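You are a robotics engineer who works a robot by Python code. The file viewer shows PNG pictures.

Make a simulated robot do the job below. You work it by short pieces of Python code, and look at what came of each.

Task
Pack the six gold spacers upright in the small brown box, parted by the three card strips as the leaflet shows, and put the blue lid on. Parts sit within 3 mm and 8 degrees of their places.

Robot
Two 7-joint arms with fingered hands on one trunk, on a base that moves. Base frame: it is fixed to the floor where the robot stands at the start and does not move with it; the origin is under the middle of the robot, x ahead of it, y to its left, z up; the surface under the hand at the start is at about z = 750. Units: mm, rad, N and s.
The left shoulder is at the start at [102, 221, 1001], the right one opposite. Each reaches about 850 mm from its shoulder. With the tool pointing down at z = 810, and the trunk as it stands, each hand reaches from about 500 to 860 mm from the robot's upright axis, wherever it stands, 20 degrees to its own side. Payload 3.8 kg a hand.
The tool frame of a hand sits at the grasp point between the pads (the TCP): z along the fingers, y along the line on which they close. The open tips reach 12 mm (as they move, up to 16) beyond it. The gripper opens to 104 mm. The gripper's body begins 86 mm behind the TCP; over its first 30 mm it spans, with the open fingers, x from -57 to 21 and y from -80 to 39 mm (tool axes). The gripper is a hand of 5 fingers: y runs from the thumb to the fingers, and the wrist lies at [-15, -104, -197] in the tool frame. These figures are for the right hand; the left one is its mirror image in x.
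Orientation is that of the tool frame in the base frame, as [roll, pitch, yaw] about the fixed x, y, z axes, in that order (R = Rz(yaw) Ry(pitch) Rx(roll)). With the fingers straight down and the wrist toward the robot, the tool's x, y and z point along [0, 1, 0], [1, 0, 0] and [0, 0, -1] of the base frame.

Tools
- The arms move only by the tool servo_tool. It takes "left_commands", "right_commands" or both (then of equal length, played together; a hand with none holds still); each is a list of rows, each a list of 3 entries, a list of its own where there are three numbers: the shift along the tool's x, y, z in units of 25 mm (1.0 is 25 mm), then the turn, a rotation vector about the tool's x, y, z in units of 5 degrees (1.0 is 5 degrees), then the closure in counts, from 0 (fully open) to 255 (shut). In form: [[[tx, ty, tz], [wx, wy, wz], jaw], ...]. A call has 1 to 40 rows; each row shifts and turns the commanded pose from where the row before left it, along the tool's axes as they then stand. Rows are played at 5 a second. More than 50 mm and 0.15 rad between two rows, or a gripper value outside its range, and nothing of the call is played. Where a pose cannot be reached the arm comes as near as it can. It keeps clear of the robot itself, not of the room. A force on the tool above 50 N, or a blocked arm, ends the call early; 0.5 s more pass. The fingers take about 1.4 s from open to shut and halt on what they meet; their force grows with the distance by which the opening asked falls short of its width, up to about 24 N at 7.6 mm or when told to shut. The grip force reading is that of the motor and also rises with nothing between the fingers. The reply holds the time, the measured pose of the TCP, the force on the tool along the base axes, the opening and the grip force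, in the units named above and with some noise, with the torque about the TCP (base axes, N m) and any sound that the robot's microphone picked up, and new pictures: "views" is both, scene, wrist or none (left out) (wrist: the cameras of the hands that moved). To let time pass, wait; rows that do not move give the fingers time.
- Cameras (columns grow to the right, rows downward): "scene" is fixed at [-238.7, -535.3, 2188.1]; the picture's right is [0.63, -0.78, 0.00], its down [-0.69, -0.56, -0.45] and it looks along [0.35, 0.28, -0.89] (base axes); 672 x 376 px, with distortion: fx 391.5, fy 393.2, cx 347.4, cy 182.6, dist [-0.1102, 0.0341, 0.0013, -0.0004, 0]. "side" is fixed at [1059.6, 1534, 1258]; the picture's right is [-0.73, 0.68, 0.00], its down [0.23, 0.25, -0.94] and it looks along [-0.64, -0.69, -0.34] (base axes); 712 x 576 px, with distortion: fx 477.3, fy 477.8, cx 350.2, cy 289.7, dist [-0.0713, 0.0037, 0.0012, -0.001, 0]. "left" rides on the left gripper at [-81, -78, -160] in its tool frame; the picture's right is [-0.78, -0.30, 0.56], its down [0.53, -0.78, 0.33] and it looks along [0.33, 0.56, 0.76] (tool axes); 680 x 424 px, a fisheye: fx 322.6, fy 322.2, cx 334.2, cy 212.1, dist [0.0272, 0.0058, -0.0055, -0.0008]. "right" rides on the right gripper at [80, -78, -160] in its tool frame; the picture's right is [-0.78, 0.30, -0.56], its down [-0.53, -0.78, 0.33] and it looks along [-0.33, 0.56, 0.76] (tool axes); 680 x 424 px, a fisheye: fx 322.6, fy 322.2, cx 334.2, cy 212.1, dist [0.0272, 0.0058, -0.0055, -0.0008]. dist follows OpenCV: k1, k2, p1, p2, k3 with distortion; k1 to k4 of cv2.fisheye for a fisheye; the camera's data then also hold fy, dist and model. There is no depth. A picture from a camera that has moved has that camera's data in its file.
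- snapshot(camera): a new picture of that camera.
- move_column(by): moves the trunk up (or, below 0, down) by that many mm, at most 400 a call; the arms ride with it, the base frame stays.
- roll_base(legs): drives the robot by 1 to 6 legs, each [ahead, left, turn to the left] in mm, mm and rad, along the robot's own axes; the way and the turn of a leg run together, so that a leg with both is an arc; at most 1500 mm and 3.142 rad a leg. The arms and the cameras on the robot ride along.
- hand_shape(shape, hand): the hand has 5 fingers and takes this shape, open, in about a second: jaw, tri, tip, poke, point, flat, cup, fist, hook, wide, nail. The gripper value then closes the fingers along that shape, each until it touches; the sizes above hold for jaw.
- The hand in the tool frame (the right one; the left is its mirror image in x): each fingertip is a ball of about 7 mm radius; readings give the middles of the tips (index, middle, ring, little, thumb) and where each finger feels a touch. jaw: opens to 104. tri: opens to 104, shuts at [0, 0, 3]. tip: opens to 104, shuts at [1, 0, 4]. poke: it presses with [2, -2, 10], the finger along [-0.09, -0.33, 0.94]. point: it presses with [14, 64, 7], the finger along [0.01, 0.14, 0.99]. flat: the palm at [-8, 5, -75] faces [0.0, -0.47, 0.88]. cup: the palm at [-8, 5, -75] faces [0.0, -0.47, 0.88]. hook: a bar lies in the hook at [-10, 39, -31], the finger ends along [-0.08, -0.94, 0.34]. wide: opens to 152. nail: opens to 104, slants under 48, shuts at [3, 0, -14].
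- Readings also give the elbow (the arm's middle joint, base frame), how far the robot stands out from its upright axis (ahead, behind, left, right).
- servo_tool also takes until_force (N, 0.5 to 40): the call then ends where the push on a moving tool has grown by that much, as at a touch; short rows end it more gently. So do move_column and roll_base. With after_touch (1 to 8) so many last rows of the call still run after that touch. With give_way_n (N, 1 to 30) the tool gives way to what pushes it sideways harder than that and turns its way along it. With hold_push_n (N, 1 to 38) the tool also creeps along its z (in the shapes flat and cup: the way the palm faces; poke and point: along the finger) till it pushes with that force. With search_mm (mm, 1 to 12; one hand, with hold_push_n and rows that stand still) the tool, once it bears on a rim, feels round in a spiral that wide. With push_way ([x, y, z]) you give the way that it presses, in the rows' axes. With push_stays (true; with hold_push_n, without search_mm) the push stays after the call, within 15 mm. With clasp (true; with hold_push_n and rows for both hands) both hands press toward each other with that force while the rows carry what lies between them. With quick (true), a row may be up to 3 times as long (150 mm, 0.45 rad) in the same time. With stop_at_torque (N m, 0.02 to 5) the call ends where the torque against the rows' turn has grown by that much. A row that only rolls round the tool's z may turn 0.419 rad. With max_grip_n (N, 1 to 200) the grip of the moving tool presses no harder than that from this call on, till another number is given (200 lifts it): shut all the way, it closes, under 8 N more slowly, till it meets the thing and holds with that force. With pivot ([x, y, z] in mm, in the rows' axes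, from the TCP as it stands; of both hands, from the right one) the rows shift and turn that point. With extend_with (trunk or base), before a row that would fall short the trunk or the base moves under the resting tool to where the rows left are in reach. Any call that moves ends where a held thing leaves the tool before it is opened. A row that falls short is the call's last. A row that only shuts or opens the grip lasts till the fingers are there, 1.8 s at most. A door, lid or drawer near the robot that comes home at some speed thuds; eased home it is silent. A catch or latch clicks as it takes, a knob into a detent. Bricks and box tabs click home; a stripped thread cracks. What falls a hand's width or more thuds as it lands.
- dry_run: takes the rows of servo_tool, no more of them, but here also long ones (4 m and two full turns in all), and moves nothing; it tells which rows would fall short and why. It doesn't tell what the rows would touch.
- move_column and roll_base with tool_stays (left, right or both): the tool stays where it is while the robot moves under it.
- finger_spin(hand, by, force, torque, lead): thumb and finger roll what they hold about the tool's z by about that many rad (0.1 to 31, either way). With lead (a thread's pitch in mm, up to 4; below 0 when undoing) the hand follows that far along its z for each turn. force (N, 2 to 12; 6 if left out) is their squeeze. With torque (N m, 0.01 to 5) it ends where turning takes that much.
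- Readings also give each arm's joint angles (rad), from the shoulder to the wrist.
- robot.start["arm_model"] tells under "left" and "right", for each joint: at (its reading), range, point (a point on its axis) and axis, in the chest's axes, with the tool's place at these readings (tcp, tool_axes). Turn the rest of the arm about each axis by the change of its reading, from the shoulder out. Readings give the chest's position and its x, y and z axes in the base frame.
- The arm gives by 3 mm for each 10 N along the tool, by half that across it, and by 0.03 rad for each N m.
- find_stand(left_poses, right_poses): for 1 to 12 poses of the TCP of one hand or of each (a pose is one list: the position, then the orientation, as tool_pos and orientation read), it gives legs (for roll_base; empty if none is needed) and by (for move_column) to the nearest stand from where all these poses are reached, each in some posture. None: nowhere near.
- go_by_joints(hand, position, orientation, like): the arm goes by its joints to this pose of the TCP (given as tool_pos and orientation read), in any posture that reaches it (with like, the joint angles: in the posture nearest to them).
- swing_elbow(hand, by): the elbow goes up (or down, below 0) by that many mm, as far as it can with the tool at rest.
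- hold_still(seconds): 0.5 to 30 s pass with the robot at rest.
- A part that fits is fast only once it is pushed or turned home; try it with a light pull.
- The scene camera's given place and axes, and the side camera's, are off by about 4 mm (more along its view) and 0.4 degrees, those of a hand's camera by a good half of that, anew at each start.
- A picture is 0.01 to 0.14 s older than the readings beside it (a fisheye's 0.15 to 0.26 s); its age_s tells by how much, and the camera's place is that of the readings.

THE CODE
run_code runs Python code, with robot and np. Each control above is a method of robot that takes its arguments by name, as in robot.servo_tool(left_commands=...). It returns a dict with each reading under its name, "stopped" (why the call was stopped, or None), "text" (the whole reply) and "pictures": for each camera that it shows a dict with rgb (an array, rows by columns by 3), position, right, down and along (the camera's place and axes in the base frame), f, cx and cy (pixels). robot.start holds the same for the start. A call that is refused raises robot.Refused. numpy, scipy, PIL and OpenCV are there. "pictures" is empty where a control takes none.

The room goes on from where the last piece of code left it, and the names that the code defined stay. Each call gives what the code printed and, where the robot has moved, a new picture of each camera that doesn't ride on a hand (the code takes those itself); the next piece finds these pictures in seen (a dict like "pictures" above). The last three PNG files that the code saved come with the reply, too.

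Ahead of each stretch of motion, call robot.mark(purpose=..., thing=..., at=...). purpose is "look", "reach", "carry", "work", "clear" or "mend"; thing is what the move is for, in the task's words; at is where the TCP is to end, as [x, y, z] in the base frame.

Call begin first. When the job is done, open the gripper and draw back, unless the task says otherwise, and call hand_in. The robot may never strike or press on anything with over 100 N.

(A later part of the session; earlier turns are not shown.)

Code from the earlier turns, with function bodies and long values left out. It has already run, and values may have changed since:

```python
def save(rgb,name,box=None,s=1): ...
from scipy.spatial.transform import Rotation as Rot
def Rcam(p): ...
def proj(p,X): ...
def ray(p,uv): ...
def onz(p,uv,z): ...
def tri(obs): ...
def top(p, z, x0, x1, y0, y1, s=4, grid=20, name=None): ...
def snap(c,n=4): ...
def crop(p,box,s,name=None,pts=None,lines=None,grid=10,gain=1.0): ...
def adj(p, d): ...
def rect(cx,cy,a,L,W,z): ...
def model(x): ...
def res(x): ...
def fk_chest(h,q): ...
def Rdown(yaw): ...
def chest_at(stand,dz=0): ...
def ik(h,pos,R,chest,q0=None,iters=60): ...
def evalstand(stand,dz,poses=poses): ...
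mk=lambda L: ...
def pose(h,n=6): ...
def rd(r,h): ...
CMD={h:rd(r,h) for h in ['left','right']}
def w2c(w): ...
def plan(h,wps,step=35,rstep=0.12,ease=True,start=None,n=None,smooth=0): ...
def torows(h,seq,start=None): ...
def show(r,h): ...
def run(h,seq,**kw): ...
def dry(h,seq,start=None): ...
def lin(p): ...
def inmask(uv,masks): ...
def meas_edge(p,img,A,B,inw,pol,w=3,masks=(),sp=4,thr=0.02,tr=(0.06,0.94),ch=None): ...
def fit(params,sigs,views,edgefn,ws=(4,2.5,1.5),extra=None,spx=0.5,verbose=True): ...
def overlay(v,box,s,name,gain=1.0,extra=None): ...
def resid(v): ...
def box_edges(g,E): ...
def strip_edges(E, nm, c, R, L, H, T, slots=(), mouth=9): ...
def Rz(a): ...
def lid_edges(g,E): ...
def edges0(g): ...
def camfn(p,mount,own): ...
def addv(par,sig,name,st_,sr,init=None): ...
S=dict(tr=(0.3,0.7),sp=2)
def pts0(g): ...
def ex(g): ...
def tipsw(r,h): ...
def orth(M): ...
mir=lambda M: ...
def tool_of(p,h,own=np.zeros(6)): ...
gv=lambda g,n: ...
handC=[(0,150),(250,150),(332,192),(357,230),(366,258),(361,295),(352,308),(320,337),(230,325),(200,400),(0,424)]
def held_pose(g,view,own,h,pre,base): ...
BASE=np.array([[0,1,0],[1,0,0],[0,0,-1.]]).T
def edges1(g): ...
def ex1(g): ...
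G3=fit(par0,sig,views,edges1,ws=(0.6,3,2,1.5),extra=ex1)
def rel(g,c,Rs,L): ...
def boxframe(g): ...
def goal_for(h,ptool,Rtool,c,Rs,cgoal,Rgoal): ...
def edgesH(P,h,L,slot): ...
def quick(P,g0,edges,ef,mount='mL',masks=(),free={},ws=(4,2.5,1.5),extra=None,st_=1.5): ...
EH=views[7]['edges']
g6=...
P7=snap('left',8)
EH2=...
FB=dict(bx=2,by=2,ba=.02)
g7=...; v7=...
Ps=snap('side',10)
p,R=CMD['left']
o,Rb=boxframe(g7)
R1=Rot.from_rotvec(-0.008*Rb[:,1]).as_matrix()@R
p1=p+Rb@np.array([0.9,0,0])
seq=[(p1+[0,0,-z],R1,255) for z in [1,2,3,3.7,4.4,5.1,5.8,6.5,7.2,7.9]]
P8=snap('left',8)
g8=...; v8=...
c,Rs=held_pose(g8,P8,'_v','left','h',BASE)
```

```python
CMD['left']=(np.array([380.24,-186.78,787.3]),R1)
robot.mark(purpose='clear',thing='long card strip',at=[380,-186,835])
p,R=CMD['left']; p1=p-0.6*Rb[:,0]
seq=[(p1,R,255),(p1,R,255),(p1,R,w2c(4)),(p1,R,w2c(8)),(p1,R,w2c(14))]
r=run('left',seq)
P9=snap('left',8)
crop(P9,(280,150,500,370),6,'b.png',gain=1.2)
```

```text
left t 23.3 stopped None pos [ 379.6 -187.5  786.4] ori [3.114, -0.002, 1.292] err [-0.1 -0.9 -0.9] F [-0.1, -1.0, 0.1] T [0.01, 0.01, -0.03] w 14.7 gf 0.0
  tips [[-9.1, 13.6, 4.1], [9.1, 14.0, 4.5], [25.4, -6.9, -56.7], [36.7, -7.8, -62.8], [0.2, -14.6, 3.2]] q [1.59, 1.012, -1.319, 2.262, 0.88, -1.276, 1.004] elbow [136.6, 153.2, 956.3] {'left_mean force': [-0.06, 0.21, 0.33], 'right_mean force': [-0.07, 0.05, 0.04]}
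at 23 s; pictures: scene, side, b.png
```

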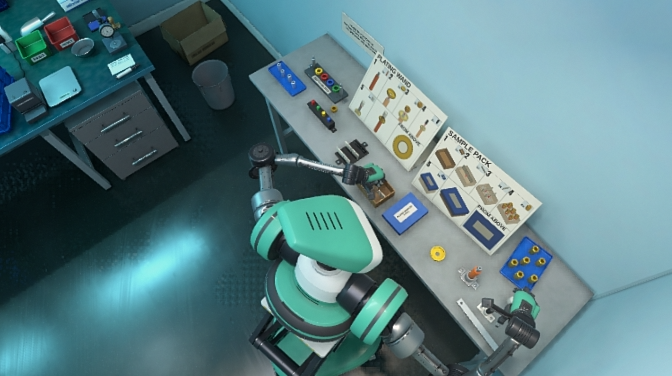

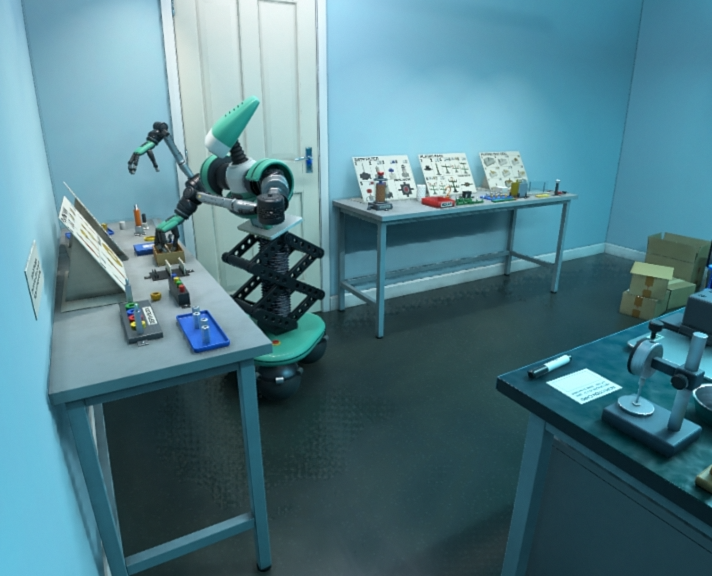

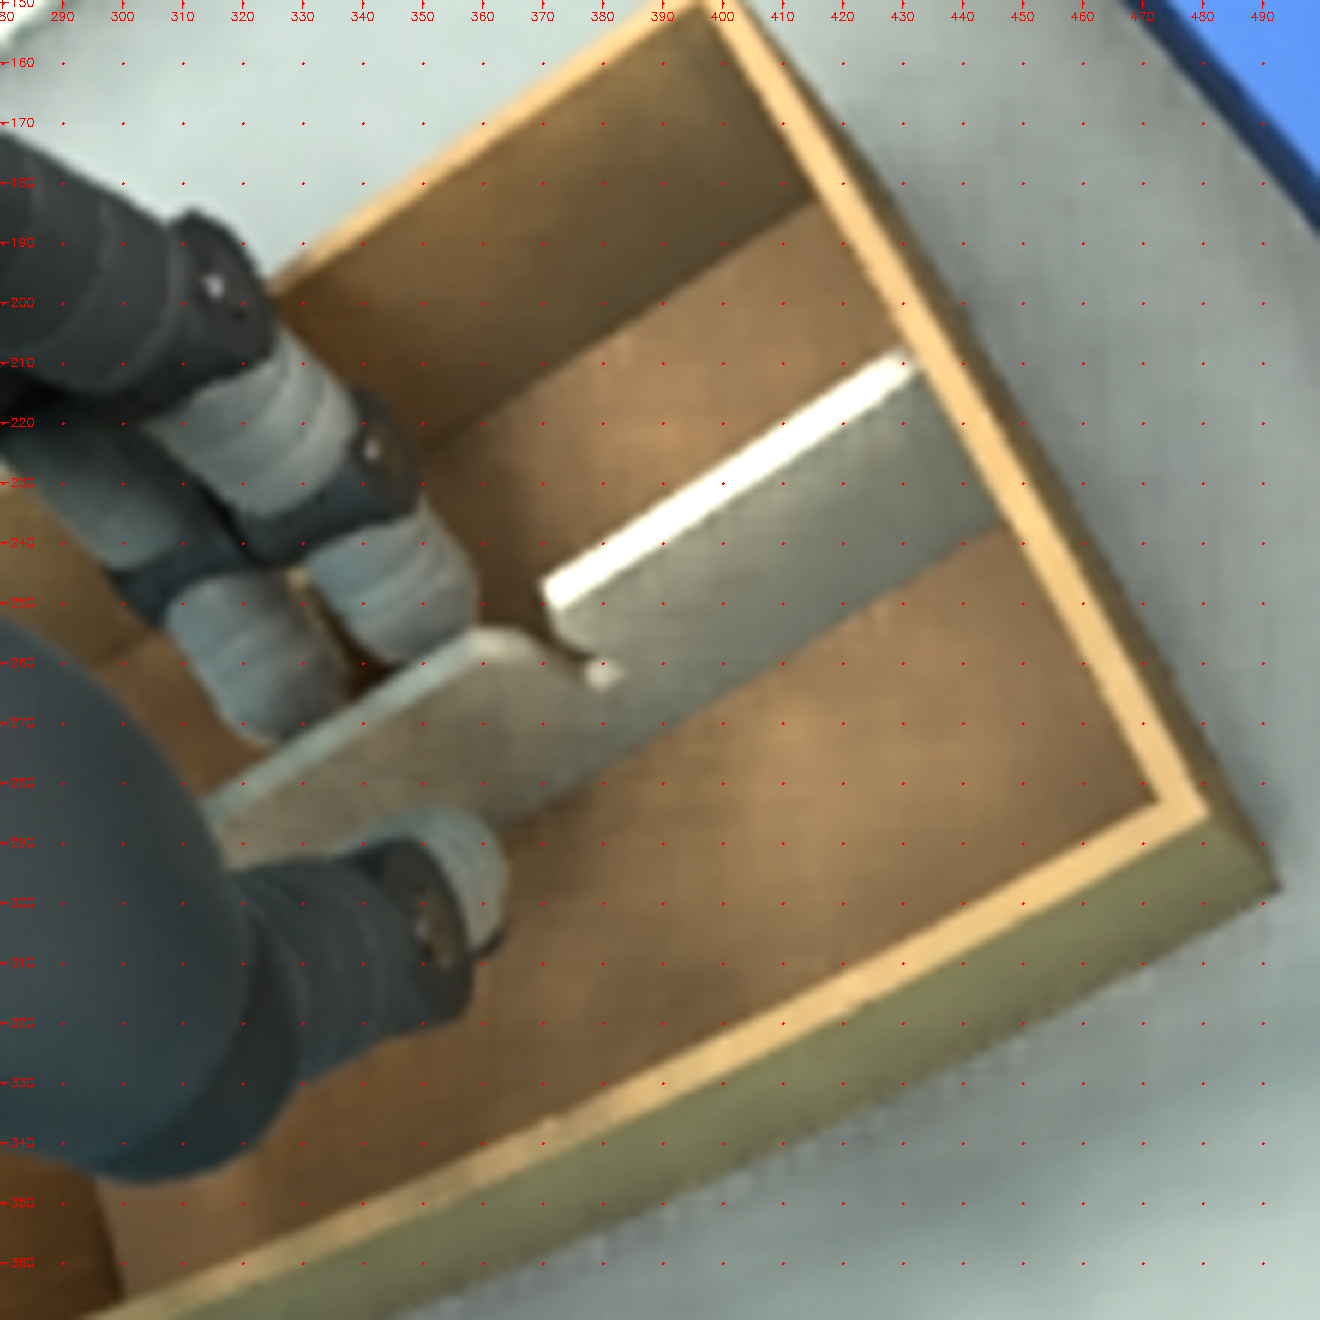

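```python
us=np.array([np.cos(G3['sa']),np.sin(G3['sa']),0]); vs=np.array([-us[1],us[0],0]); Rrack=Rdown(np.pi/2+G3['sa'])
p,R=CMD['left']
s1=plan('left',[(p+[0,0,24],None,w2c(16))],n=3,ease=False)
r=run('left',s1)
tgt=np.array([G3['x1'],G3['y1'],790])+22.5*vs-1.0*us
robot.mark(purpose='reach',thing='first short card strip',at=tgt.round().tolist())
seq=plan('left',[(p+[0,0,50],None,None),(tgt+[0,0,50],Rrack,w2c(22)),(tgt+[0,0,20],None,None)],step=30,smooth=0.8,ease=False)
seq+=[(tgt+[0,0,z],Rrack,w2c(20)) for z in [8,2,0,0]]
print(np.array([s[0] for s in seq]).round())
r=run('left',seq)
P10=snap('left',8)
handO=[(0,150),(250,150),(325,180),(352,215),(361,250),(340,268),(320,282),(366,280),(370,320),(320,353),(230,335),(200,400),(0,424)]
E10=['o_far','o_left','o_near','i_far','i_left','i_near','M_tp','M_tm','N_tp','N_tm']+[(k,S) for k in ['M_em','N_em','N_ep']]
g10,v10=quick(P10,g8,E10,edges0,masks=[handO],free=dict(bx=.5,by=.5,ba=.003),ws=(5,4,2.5,1.5))
pt,Rt=tool_of(P10,'left',gv(g10,'_v')); print(pt,CMD['left'][0],'strip in tool',Rt.T@(np.array([G3['x1'],G3['y1'],G3['sz']])-pt))
overlay(v10,(250,60,680,424),3.5,'a.png')
```

```text
left t 24.5 stopped None pos [ 377.8 -185.4  811.8] ori [3.114, -0.002, 1.292] err [-1.9  1.2  0.5] F [0.6, 0.8, -0.4] T [-0.01, 0.01, 0.01] w 16.4 gf 0.0
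  tips [[-8.7, 15.4, 4.1], [9.4, 15.4, 4.0], [24.9, -7.2, -55.5], [35.7, -9.3, -61.0], [-0.1, -16.5, 3.4]] q [1.627, 1.009, -1.278, 2.265, 0.944, -1.319, 0.986] elbow [139.2, 154.7, 962.8] {}
[[ 382. -180.  831.]
 [ 390. -160.  838.]
 [ 401. -135.  838.]
 [ 411. -110.  838.]
 [ 421.  -85.  839.]
 [ 432.  -60.  839.]
 [ 442.  -35.  839.]
 [ 452.  -10.  840.]
 [ 459.    8.  832.]
 [ 461.   13.  810.]
 [ 461.   13.  798.]
 [ 461.   13.  792.]
 [ 461.   13.  790.]
 [ 461.   13.  790.]]
left t 27.3 stopped None pos [459.7  12.3 790.7] ori [3.141, 0.005, 1.329] err [-1.7 -0.5  0.7] F [0.0, -0.8, -1.2] T [0.0, 0.0, 0.0] w 21.1 gf 0.0
  tips [[-8.8, 16.5, 3.2], [9.7, 17.9, 4.1], [24.9, -7.2, -55.5], [36.2, -7.4, -61.6], [0.1, -16.8, 2.1]] q [1.567, 1.307, -1.225, 1.868, 1.281, -1.0, 0.365] elbow [66.0, 196.3, 976.5] {}
bx 380.8(0.2)  by -184.4(0.3)  ba -0.277(0.002)
o_far:-0.0/30 o_left:0.1/41 o_near:0.0/5 i_far:0.0/29 i_left:0.1/39 i_near:0.1/5 M_tp:0.0/26 M_tm:0.0/26 N_tp:-0.1/35 N_tm:-0.1/35 M_em:-0.6/1 N_em:1.0/1 N_ep:-0.1/1
[462.39066147  12.88134215 791.99675674] [461.35053464  12.75545342 790.        ] strip in tool [-2.28924609e+01 -1.73018869e-02 -4.23009728e+00]
at 27 s; pictures: scene, side, a.png
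```

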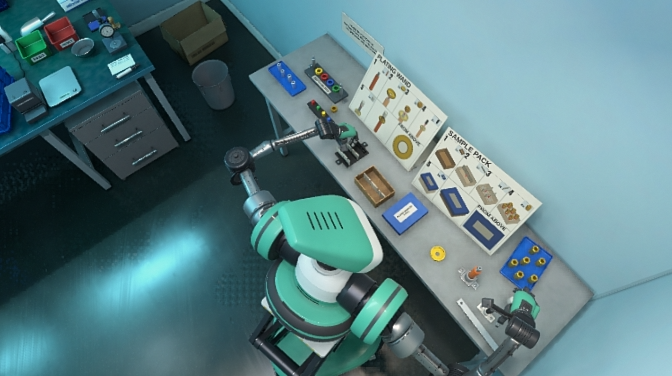

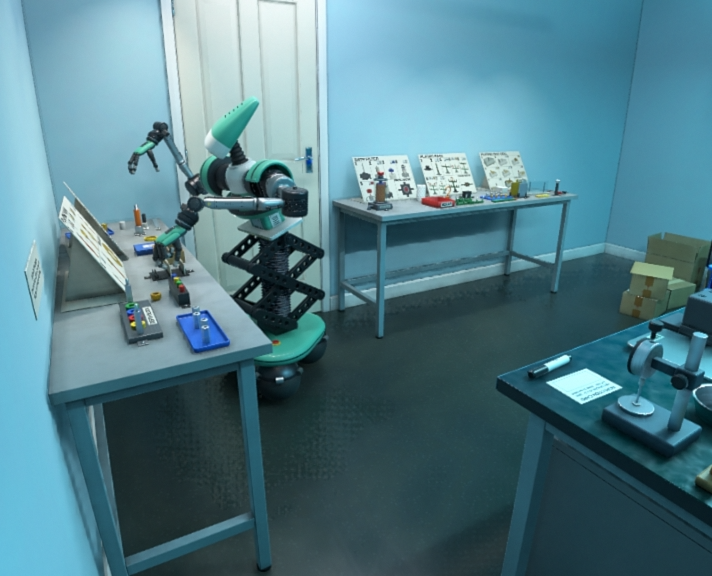

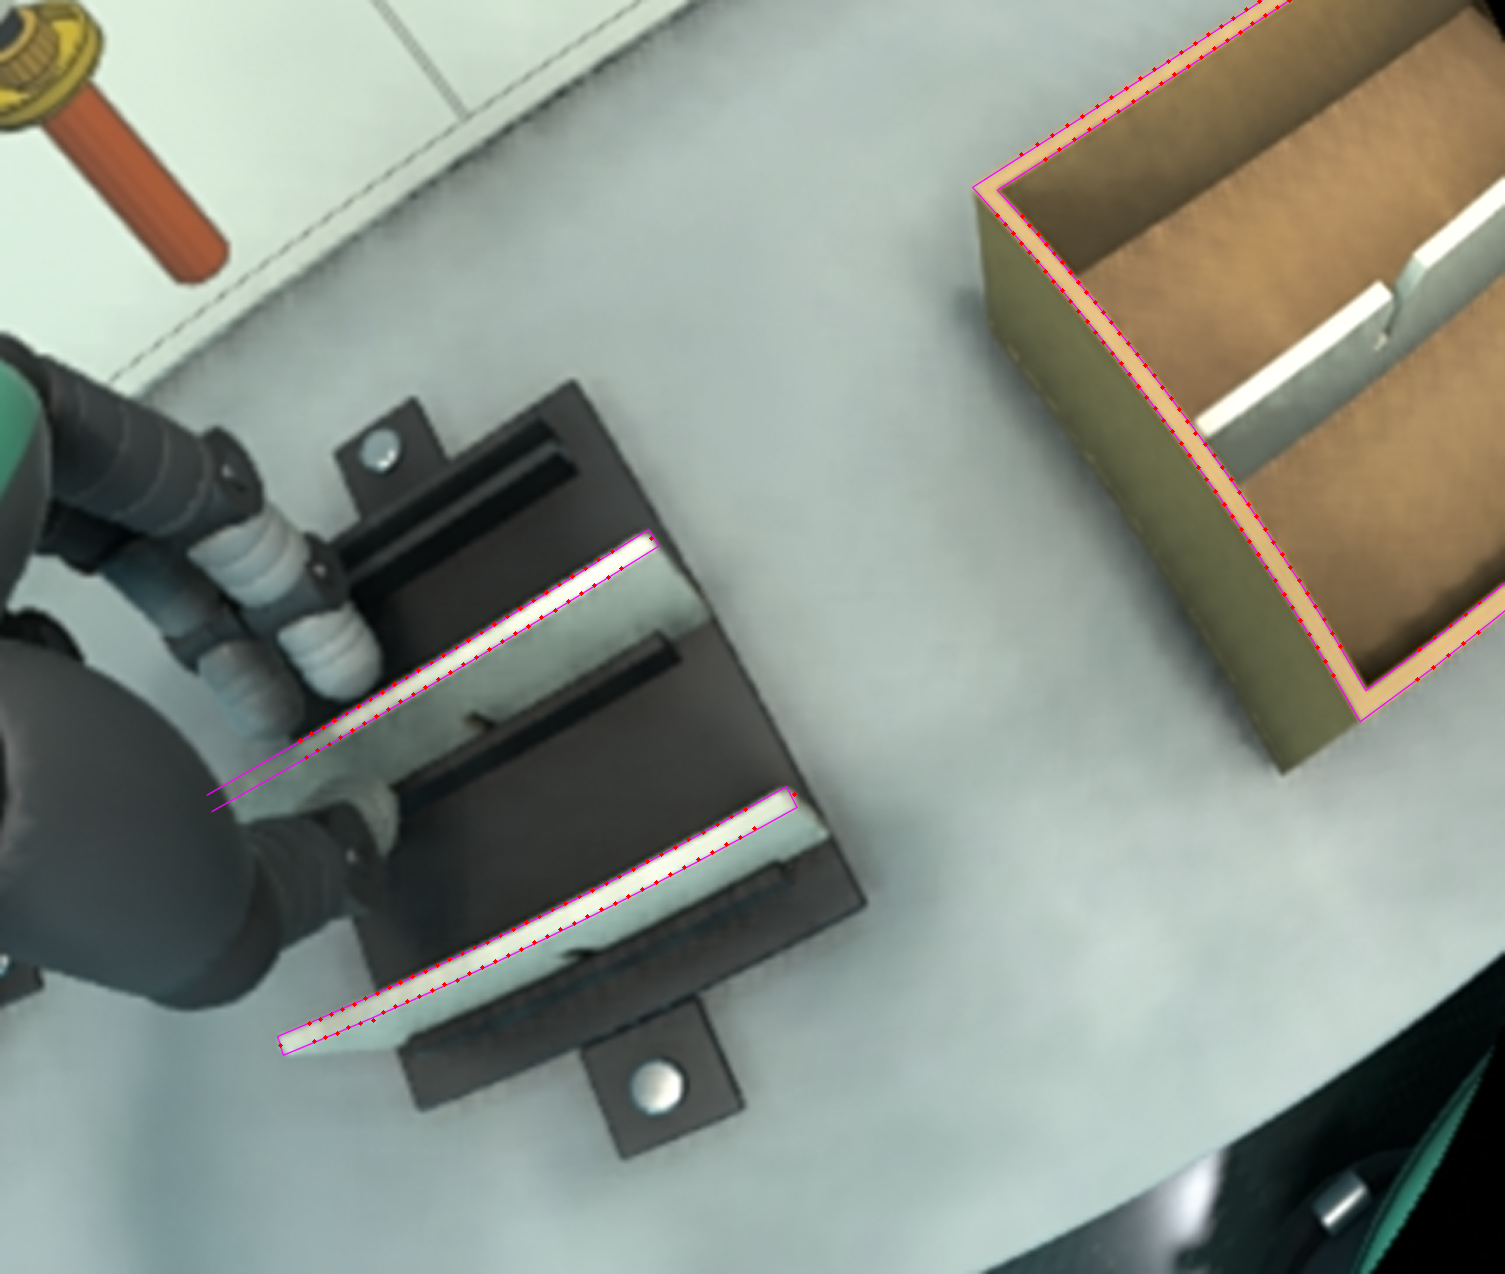

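```python
p,R=CMD['left']; p2=p+[0,0,-1.5]
r=run('left',[(p2,R,w2c(12)),(p2,R,255)],max_grip_n=10)
P11=snap('left',6)
g11,v11=quick(P11,g10,[e for e in E10 if e not in ('M_tp','M_tm') and e[0]!='M_em'],edges0,masks=[handC],free={},ws=(4,2.5,1.5))
pt,Rt=tool_of(P11,'left',gv(g11,'_v')); hS=Rt.T@(np.array([G3['x1'],G3['y1'],G3['sz']])-pt); print(pt,CMD['left'][0],'strip in tool',hS,(Rt.T@vs).round(4))
o,Rb=boxframe(g10)
Rcross=Rdown(g10['ba'])
tgt=o+Rb@np.array([-hS[0],-23.5,0])+[0,0,38]
p,R=CMD['left']
s1=plan('left',[(p+[0,0,20],None,None)],n=3,ease=False)
s2=plan('left',[(p+[0,0,56],None,None),(tgt+[0,0,10],Rcross,None),(tgt,None,None)],step=25,rstep=0.135,smooth=0.7,start=s1[-1][:2])
seq=s1+s2+[s2[-1]]
print(np.array([s[0] for s in seq]).round()); dry('left',seq)
crop(P11,(280,180,500,370),6,'b.png',gain=1.2)
```

```text
left t 29.0 stopped None pos [460.4  11.9 788.7] ori [3.139, 0.005, 1.329] err [-1.  -0.9  0.2] F [2.6, -1.3, 0.1] T [-0.01, 0.0, 0.05] w 1.6 gf 10.5
  tips [[-8.4, 5.7, 4.1], [9.3, 6.5, 4.3], [23.3, -6.9, -55.9], [36.0, -8.2, -63.1], [0.1, -8.1, 2.6]] q [1.564, 1.309, -1.227, 1.871, 1.278, -0.997, 0.37] elbow [66.0, 196.3, 976.5] {'left_touch': [[-10.1, 1.2, 5.1], [8.8, 1.5, 4.5], None, None, [-0.4, -1.8, 1.8]]}

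o_far:0.0/30 o_left:0.1/41 o_near:0.0/5 i_far:0.0/29 i_left:0.0/39 i_near:0.0/5 N_tp:-0.0/35 N_tm:-0.1/36 N_em:-0.2/1 N_ep:-0.4/1
[461.42191508  12.36080956 789.45110225] [461.35053464  12.75545342 788.5       ] strip in tool [-22.17016801   0.79077392  -6.77597247] [ 1.      0.0017 -0.0051]
[[ 461.   13.  795.]
 [ 461.   13.  802.]
 [ 461.   13.  808.]
 [ 461.   13.  817.]
 [ 461.   12.  834.]
 [ 458.    1.  844.]
 [ 453.  -17.  845.]
 [ 447.  -35.  845.]
 [ 442.  -54.  845.]
 [ 437.  -72.  845.]
 [ 431.  -90.  846.]
 [ 426. -109.  846.]
 [ 421. -127.  846.]
 [ 415. -145.  846.]
 [ 410. -164.  846.]
 [ 405. -182.  847.]
 [ 399. -200.  847.]
 [ 396. -212.  844.]
 [ 396. -213.  837.]
 [ 396. -213.  837.]]
every row is in reach
left fingertips at the last pose, as now bent (base frame): [[385.0, -216.0, 833.0], [403.0, -221.0, 833.0], [421.0, -213.0, 893.0], [432.0, -215.0, 900.0], [398.0, -205.0, 835.0]]
at 29 s; pictures: scene, side, b.png
```

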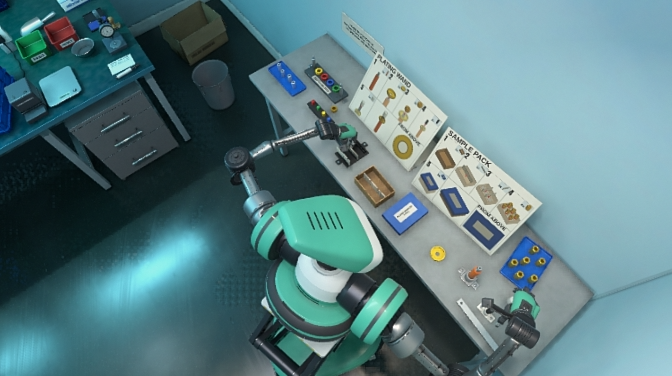

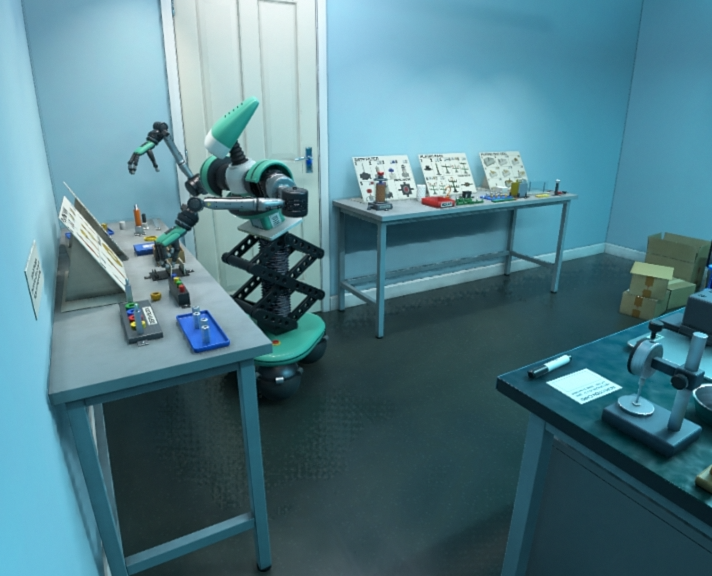

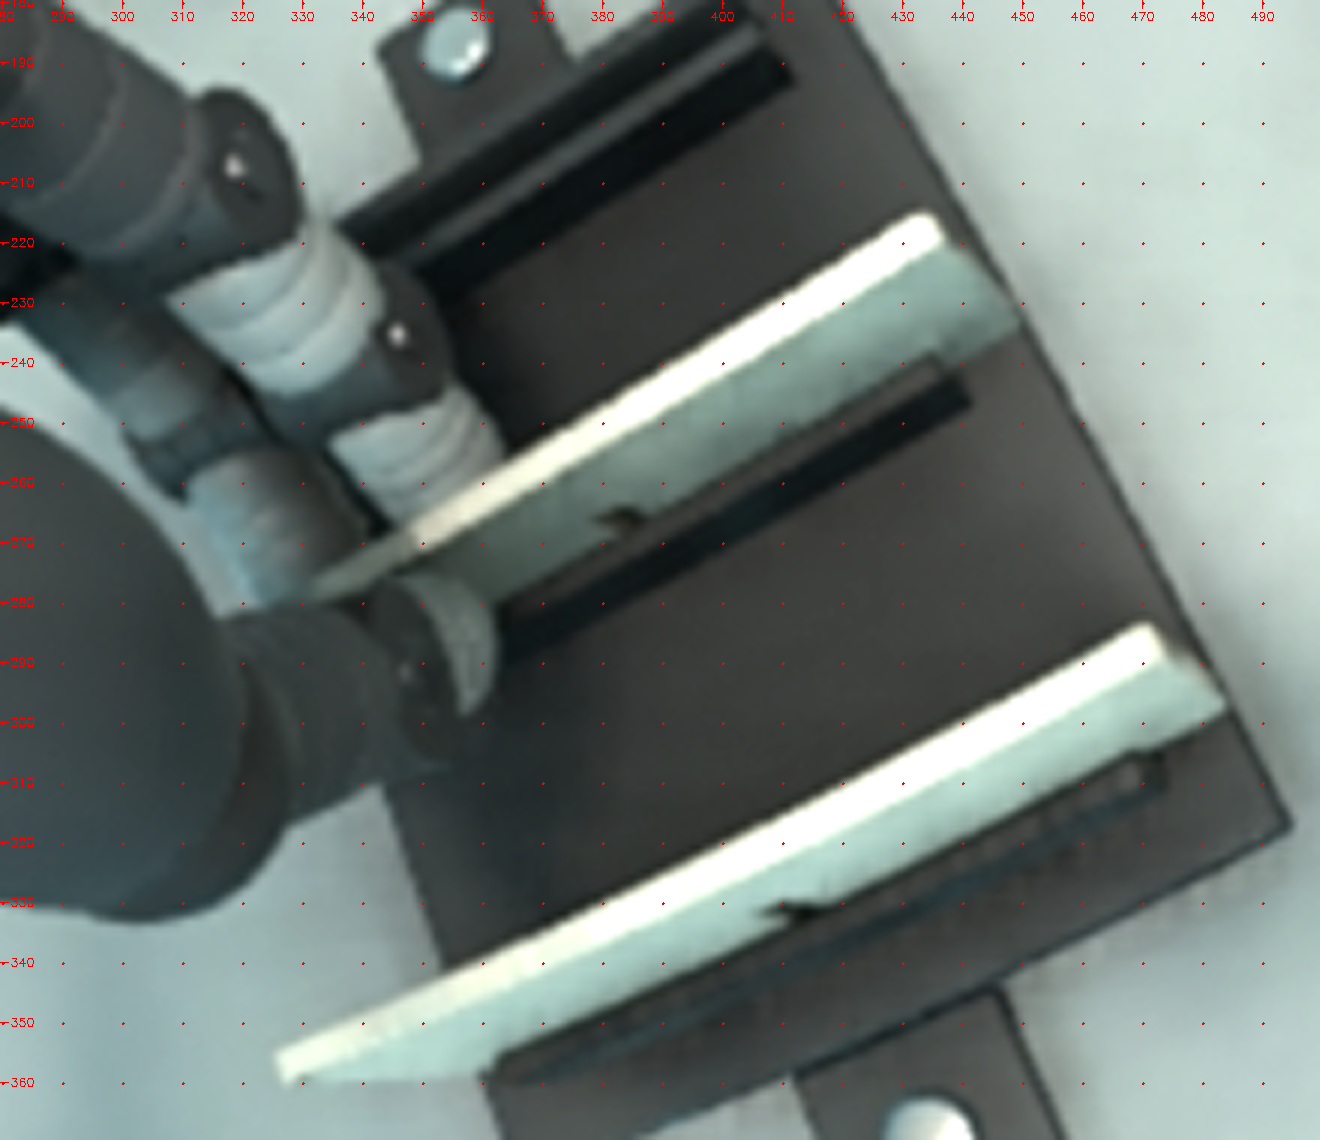

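```python
robot.mark(purpose='carry',thing='first short card strip',at=[396,-213,787])
r=run('left',seq)
P12=snap('left',8)
crop(P12,(250,100,600,424),4,'a.png')
```

```text
left t 33.5 stopped None pos [ 395.3 -214.4  839.3] ori [-3.141, -0.002, -0.276] err [-0.4 -1.3  2.4] F [0.4, -0.4, -0.4] T [0.0, 0.0, 0.01] w 0.2 gf 9.4
  tips [[-8.3, 5.5, 3.8], [9.9, 5.0, 4.0], [25.6, -3.9, -65.7], [37.3, -6.2, -71.1], [0.1, -8.1, 2.6]] q [1.658, 0.719, -1.155, 1.592, 1.936, -1.473, -0.986] elbow [197.1, 95.0, 960.6] {'left_touch': [[-8.5, 0.1, 3.8], [9.1, -0.2, 3.3], None, None, [0.3, -3.9, 3.1]]}
at 33 s; pictures: scene, side, a.png
```

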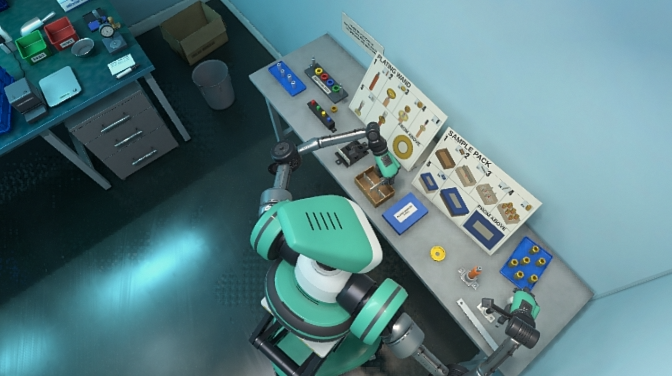

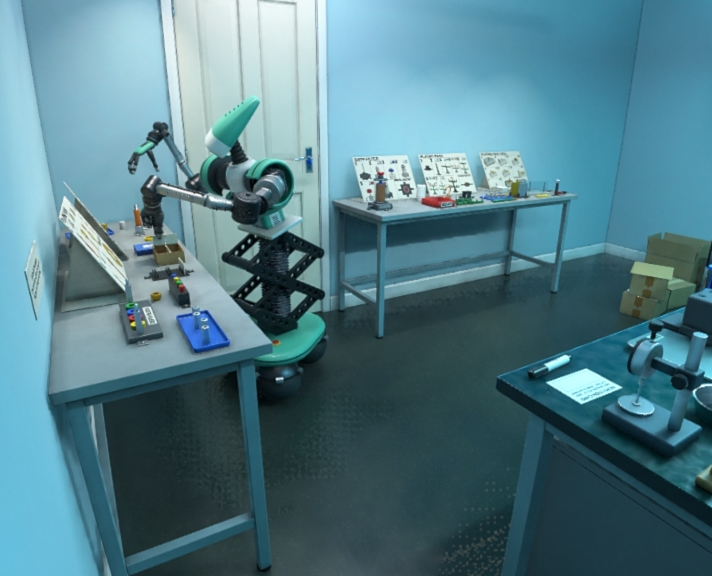

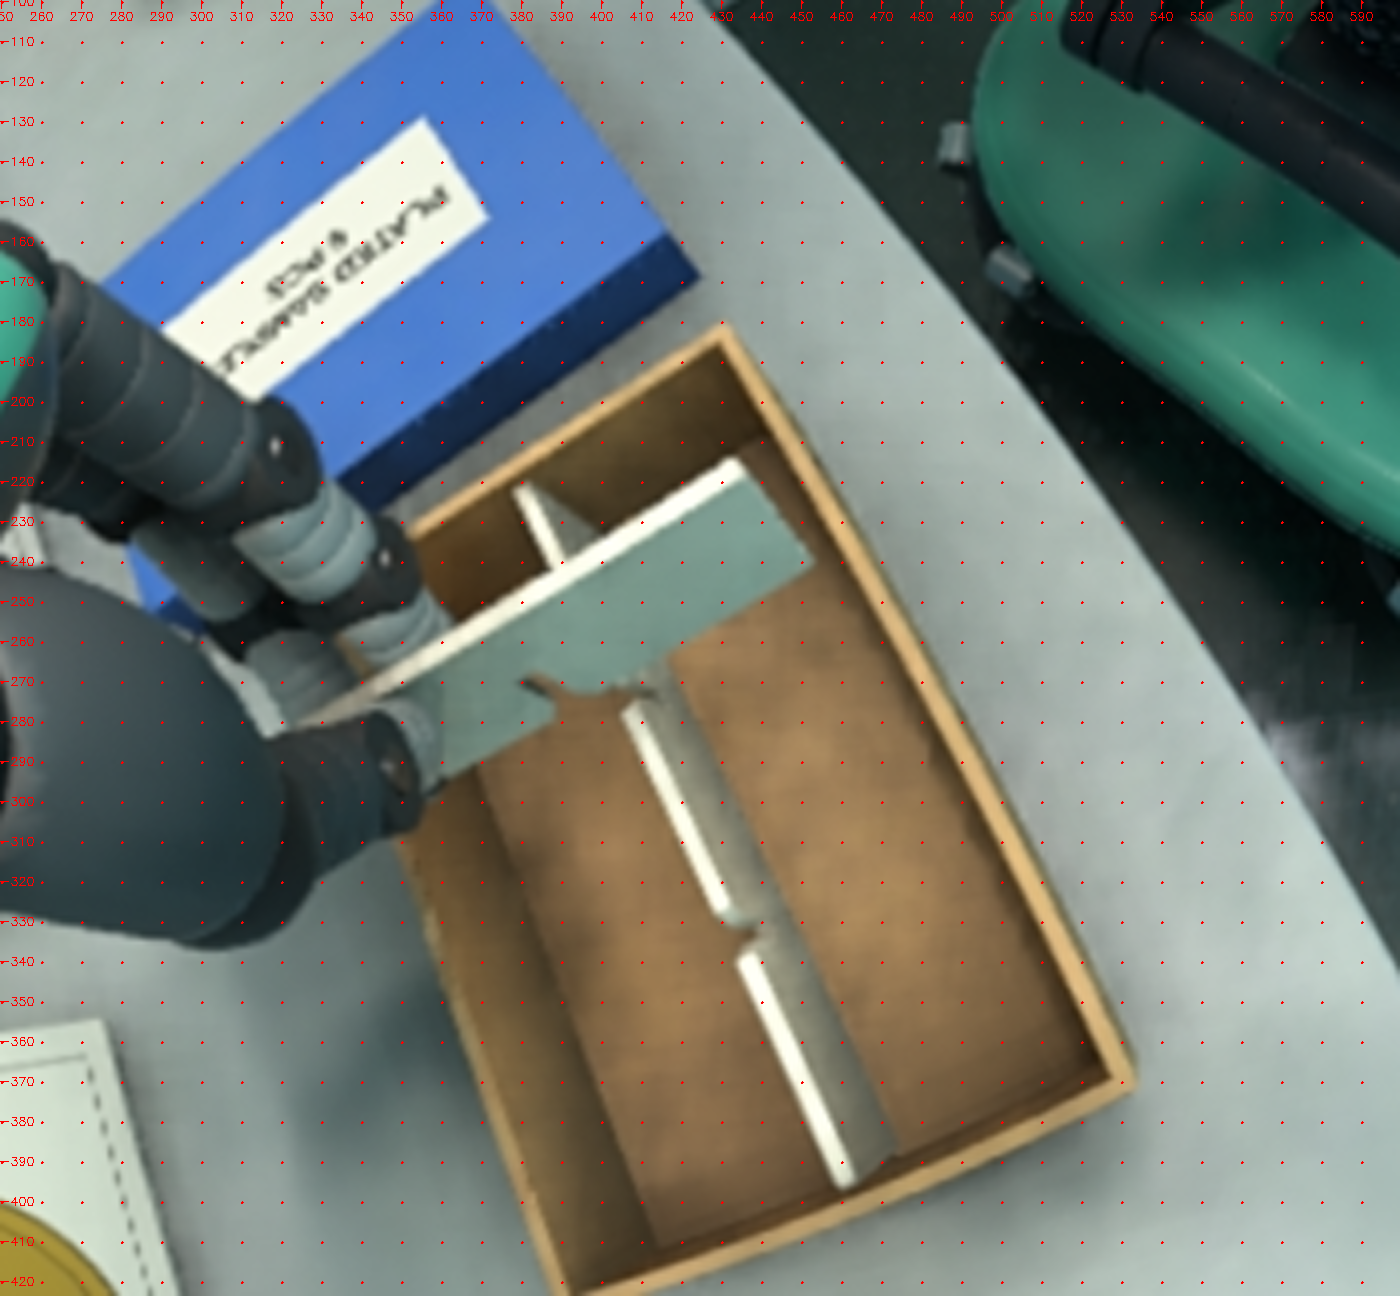

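```python
def inbox(g,E):
    o,Rb=boxframe(g)
    c=o+Rb@np.array([g['Lu'],g['Lv'],g['Lz']]); strip_edges(E,'B',c,Rb@Rz(g['La']),g['Ll'],g['sH'],g['sT'],g['slot'],g['mouth'])
    for nm in ['C','D']:
        if nm+'u' in g:
            c=o+Rb@np.array([g[nm+'u'],g[nm+'v'],g['Lz']+g.get(nm+'z',0)]); strip_edges(E,nm,c,Rb@Rz(g[nm+'a']-np.pi/2),g['Ls'],g['sH'],g['sT'])
def edgesS(P,own='_v'):
    def f(g):
        E=edges0(g); inbox(g,E)
        c,Rs=held_pose(g,P,own,'left','h',BASE); strip_edges(E,'H',c,Rs,g['Ls'],g['sH'],g['sT']); return E
    return f
par=dict(g10); par.update(Lu=0.,Lv=0.,Lz=-5.,La=0.,hx=hS[0],hz=hS[2],hy=-1.3,hrx=0.06,hry=0.005,hrz=0.)
sg=dict(Lu=1.5,Lv=1,Lz=1.5,La=.02,hx=.5,hz=.4,hy=1.5,hrx=.05,hry=.006,hrz=.03,bx=1,by=1,ba=.004,bz=1,sH=1,bf=.5,bH=.4,lx=1,ly=1,lz=1,la=.003,x2=1,y2=1,sz=1,sa=.002)
for i in range(6): sg['mL%d'%i]=1. if i<3 else .002
for k in ['_p','_q','_v']: addv(par,sg,k,1.2,.0012)
CH=(-.3,.3,.7)
EBq=['o_far','o_right','o_near','o_left','i_far','i_right','i_near','i_left',('f_far',dict(tr=(0.05,0.55))),'lo_left','lb_left','lo_near','lo_right']
EBL=[('B_tp',dict(tr=(0.4,0.98))),('B_tm',dict(tr=(0.4,0.98))),('B_tp',dict(tr=(0.02,0.1))),('B_tm',dict(tr=(0.02,0.1))),('B_bm',dict(tr=(0.4,0.95),pol=1,ch=CH))]+[(k,S) for k in ['B_em','B_ep','B_smi','B_spi','B_spo']]
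EHS=[('H_tp',dict(tr=(0.02,0.62))),('H_tm',dict(tr=(0.02,0.62))),('H_bm',dict(tr=(0.02,0.35),pol=1,ch=CH)),('H_bm',dict(tr=(0.58,0.8),pol=1,ch=CH)),('H_vmm',dict(tr=(0.1,0.9),pol=1,sp=2.5,ch=CH)),('H_em',S)]
handC2=[(0,150),(250,150),(332,198),(357,232),(366,258),(361,295),(352,310),(320,340),(230,325),(200,400),(0,424)]
vs3=[dict(p=P9,cam=camfn(P9,'mL','_p'),masks=[handO],edges=['o_far','o_right','o_near','i_far','i_right','i_near','i_left','b_near',('f_far',dict(tr=(0.6,0.9))),'lo_left','lb_left','lo_near',('B_tp',dict(tr=(0.03,0.28))),('B_tm',dict(tr=(0.03,0.28))),('B_bm',dict(tr=(0.08,0.45),pol=1,ch=CH)),('B_smo',S)]),
 dict(p=P10,cam=camfn(P10,'mL','_q'),masks=[handO],edges=['o_far','o_left','o_near','i_far','i_left','i_near',('f_far',dict(tr=(0.2,0.6))),'N_tp','N_tm',('N_em',S),('N_ep',S),('B_tp',dict(tr=(0.5,0.97))),('B_tm',dict(tr=(0.5,0.97))),('B_spi',S),('B_spo',S),('B_bm',dict(tr=(0.5,0.85),pol=1,ch=CH))]),
 dict(p=P12,cam=camfn(P12,'mL','_v'),masks=[handC2],edges=EBq+EBL+EHS)]
def exh(g): return [(g['hy']-g['hrx']*(3-g['hz'])+1.3)/0.8,(g['Lz']+g['bH']-g['bf']-g['sH'])/0.2]
g12=fit(par,sg,vs3,edgesS(P12),ws=(5,4,2.5,1.5),extra=exh)
for v in vs3: resid(v)
overlay(vs3[2],(310,160,550,424),5.5,'a.png')
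c,Rs=held_pose(g12,P12,'_v','left','h',BASE); rel(g12,c,Rs,g12['Ls']); print(tool_of(P12,'left',gv(g12,'_v'))[0],CMD['left'][0],gv(g12,'_v'))
```

```text
Lu -0.8(0.1)  Lv -0.7(0.2)  Lz -4.6(0.3)  La 0.027(0.002)  hx -21.8(0.4)  hz -6.8(0.4)  hy -0.9(0.5)  hrx 0.067(0.006)  hry 0.007(0.005)  hrz -0.007(0.005)  bx 380.8(0.5)  by -184.1(0.5)  ba -0.278(0.002)  bz 798.6(0.6)  sH 36.3(0.3)  bf 3.9(0.3)  bH 45.0(0.3)  lx 366.8(0.5)  ly -346.8(0.5)  lz 776.1(0.7)  la -0.224(0.002)  x2 413.1(0.5)  y2 1.6(0.5)  sz 796.5(0.7)  sa -0.242(0.002)  mL0 -1.1(0.5)  mL1 -2.8(0.5)  mL2 0.4(0.6)  mL3 0.002(0.001)  mL4 0.000(0.002)  mL5 -0.004(0.001)
o_far:0.0/14 o_right:0.1/36 o_near:0.1/53 i_far:0.0/14 i_right:0.1/33 i_near:0.1/51 i_left:0.1/8 b_near:0.1/45 f_far:-0.2/12 lo_left:0.0/47 lb_left:-0.1/43 lo_near:0.0/36 B_tp:0.0/12 B_tm:-0.1/13 B_bm:-0.2/6 B_smo:0.4/1
o_far:-0.0/30 o_left:0.1/41 o_near:0.0/5 i_far:0.0/29 i_left:0.0/39 i_near:0.1/5 f_far:0.0/16 N_tp:-0.1/35 N_tm:-0.1/36 N_em:0.1/1 N_ep:0.1/1 B_tp:-0.1/19 B_tm:0.1/19 B_spi:-0.4/1 B_spo:0.2/1 B_bm:-1.4/11
o_far:0.1/26 o_right:0.2/20 o_near:-0.0/47 o_left:0.1/27 i_far:0.1/21 i_right:0.0/19 i_near:0.2/45 i_left:-0.1/29 f_far:-0.0/20 lo_left:0.1/19 lb_left:-0.0/19 lo_near:-0.0/17 lo_right:0.0/26 B_tp:-0.1/26 B_tm:0.1/26 B_tp:-0.1/3 B_tm:0.2/3 B_bm:-0.7/16 B_em:-0.1/1 B_ep:-0.1/1 B_smi:-0.0/1 B_spi:-0.0/1 B_spo:-0.1/1 H_tp:0.1/18 H_tm:0.1/18 H_bm:-0.0/10 H_bm:0.0/7 H_vmm:-0.2/9 H_em:-0.1/1
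top+ [ 47.02 -23.32  46.61]
top- [-42.15 -23.99  45.83]
bot+ [ 47.31 -20.84  10.42]
bot- [-41.85 -21.51   9.63]
up in box [-0.0082 -0.0684  0.9976] len [0.9999 0.0075 0.0088]
[ 397.3430481  -214.31748734  838.099452  ] [ 395.74777487 -213.08519038  836.91871096] [ 6.06349322e-01 -1.88486576e+00  1.92530327e-02 -2.77213313e-04
 -2.62100887e-05  4.17973467e-04]
at 33 s; pictures: a.png
```

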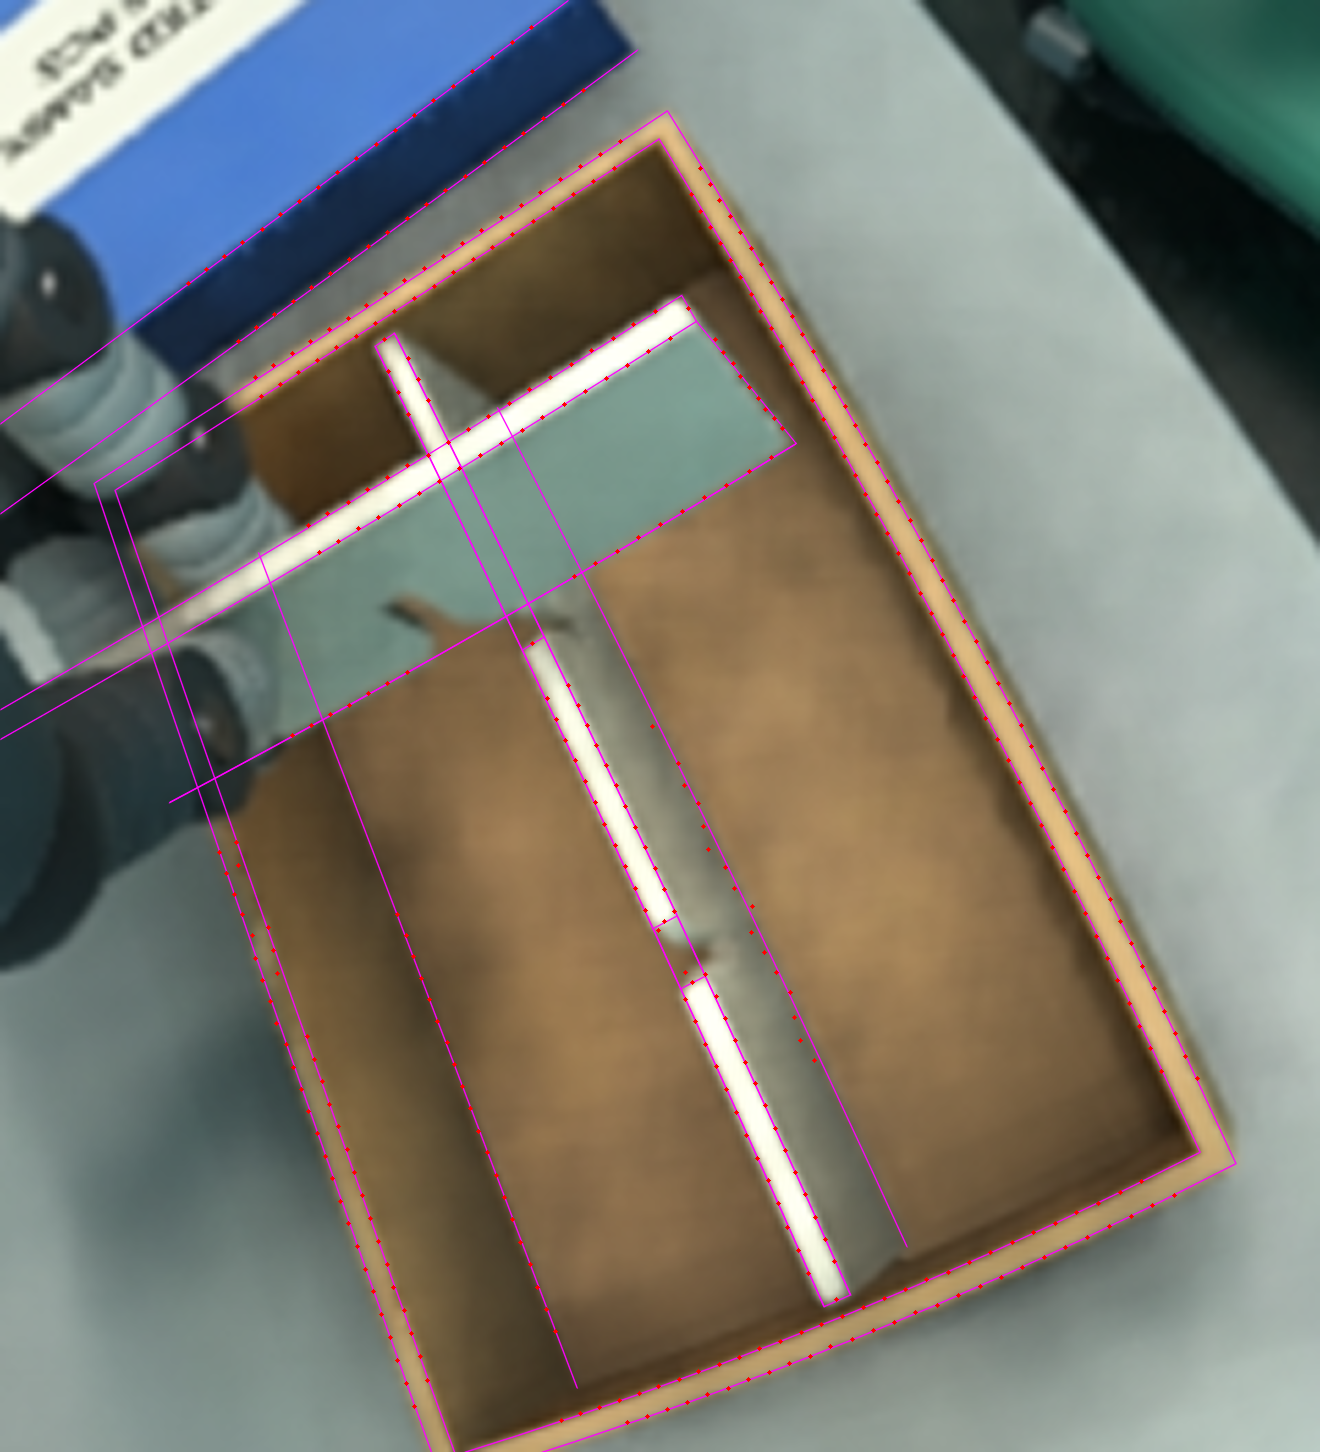

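```python
o,Rb=boxframe(g12)
pt,Rt=tool_of(P12,'left',gv(g12,'_v'))
pg,Rg=goal_for('left',pt,Rt,c,Rs,o+Rb@np.array([0,g12['Lv']-g12['slot'],g12['sH']+2.0]),Rb@Rz(-np.pi/2))
print(pg,Rot.from_matrix(Rg).as_euler('xyz'))
seq=plan('left',[(pg,Rg,None)],n=3,ease=False)+[(pg,Rg,255)]*2
r=run('left',seq,until_force=3)
FH=dict(hx=.2,hy=.3,hz=.1,hrx=.02,hry=.003,hrz=.005)
def lookS(g0,edges,name='a.png',box=(310,160,550,424),free={},ws=(5,4,2.5,1.5)):
    P=snap('left',8)
    g,v=quick(P,g0,edges,edgesS(P),masks=[handC2],free=dict(FH,bx=1,by=1,ba=.01,Lu=.5,Lv=.5,La=.01,**free),ws=ws)
    c,Rs=held_pose(g,P,'_v','left','h',BASE); rel(g,c,Rs,g['Ls']); pt,Rt=tool_of(P,'left',gv(g,'_v')); print(pt,CMD['left'][0])
    overlay(v,box,5.5,name); return P,g,c,Rs,pt,Rt
P13,g13,c,Rs,pt,Rt=lookS(g12,EBq+EBL+EHS)
crop(P13,(360,190,480,310),10,'b.png',gain=1.2)
```

```text
[ 393.06736759 -213.37658532  828.87448026] [ 3.07317189  0.00830341 -0.28465667]
left t 34.6 stopped None pos [ 393.7 -212.7  830.4] ori [3.071, 0.008, -0.284] err [0.6 0.7 1.5] F [-0.3, -0.6, 0.7] T [-0.02, -0.01, 0.0] w 1.0 gf 9.6
  tips [[-8.3, 5.5, 3.8], [9.9, 5.0, 4.0], [25.6, -3.9, -65.7], [37.3, -6.2, -71.1], [0.1, -8.1, 2.6]] q [1.609, 0.735, -1.134, 1.576, 1.979, -1.454, -1.038] elbow [192.5, 99.4, 948.8] {'left_mean force': [-0.11, 0.21, -0.29], 'left_touch': [[-9.1, -1.0, 4.0], [9.7, -0.1, 3.7], None, None, [0.2, -3.3, 3.5]], 'right_mean force': [-0.36, 0.17, 0.2]}
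hx -21.7(0.1)  hy -0.8(0.1)  hz -6.8(0.1)  hrx 0.114(0.005)  hry 0.008(0.003)  hrz -0.003(0.003)  bx 380.9(0.3)  by -184.0(0.3)  ba -0.278(0.003)  Lu -0.8(0.1)  Lv -0.8(0.2)  La 0.025(0.003)
o_far:0.1/24 o_right:0.2/18 o_near:0.0/49 o_left:0.2/20 i_far:0.2/17 i_right:0.0/18 i_near:0.2/47 i_left:0.0/23 f_far:-0.1/20 lo_left:0.2/18 lb_left:-0.0/18 lo_near:0.0/16 lo_right:0.1/24 B_tp:-0.0/27 B_tm:0.0/27 B_tp:0.0/3 B_tm:0.0/3 B_bm:-0.3/15 B_em:-0.1/1 B_ep:-0.1/1 B_smi:0.1/1 B_spi:0.3/1 B_spo:0.2/1 H_tp:0.2/18 H_tm:0.0/18 H_bm:0.3/10 H_bm:-0.0/7 H_vmm:-0.1/9 H_em:-0.1/1
top+ [ 44.8  -23.78  37.16]
top- [-44.37 -23.49  37.22]
bot+ [ 44.78 -22.14   0.92]
bot- [-44.39 -21.84   0.97]
up in box [ 4.00e-04 -4.54e-02  9.99e-01] len [ 1.0e+00 -3.3e-03 -6.0e-04]
[ 395.0169808  -214.03384022  828.9099267 ] [ 393.06736759 -213.37658532  828.87448026]
at 35 s; pictures: scene, side, a.png, b.png
```

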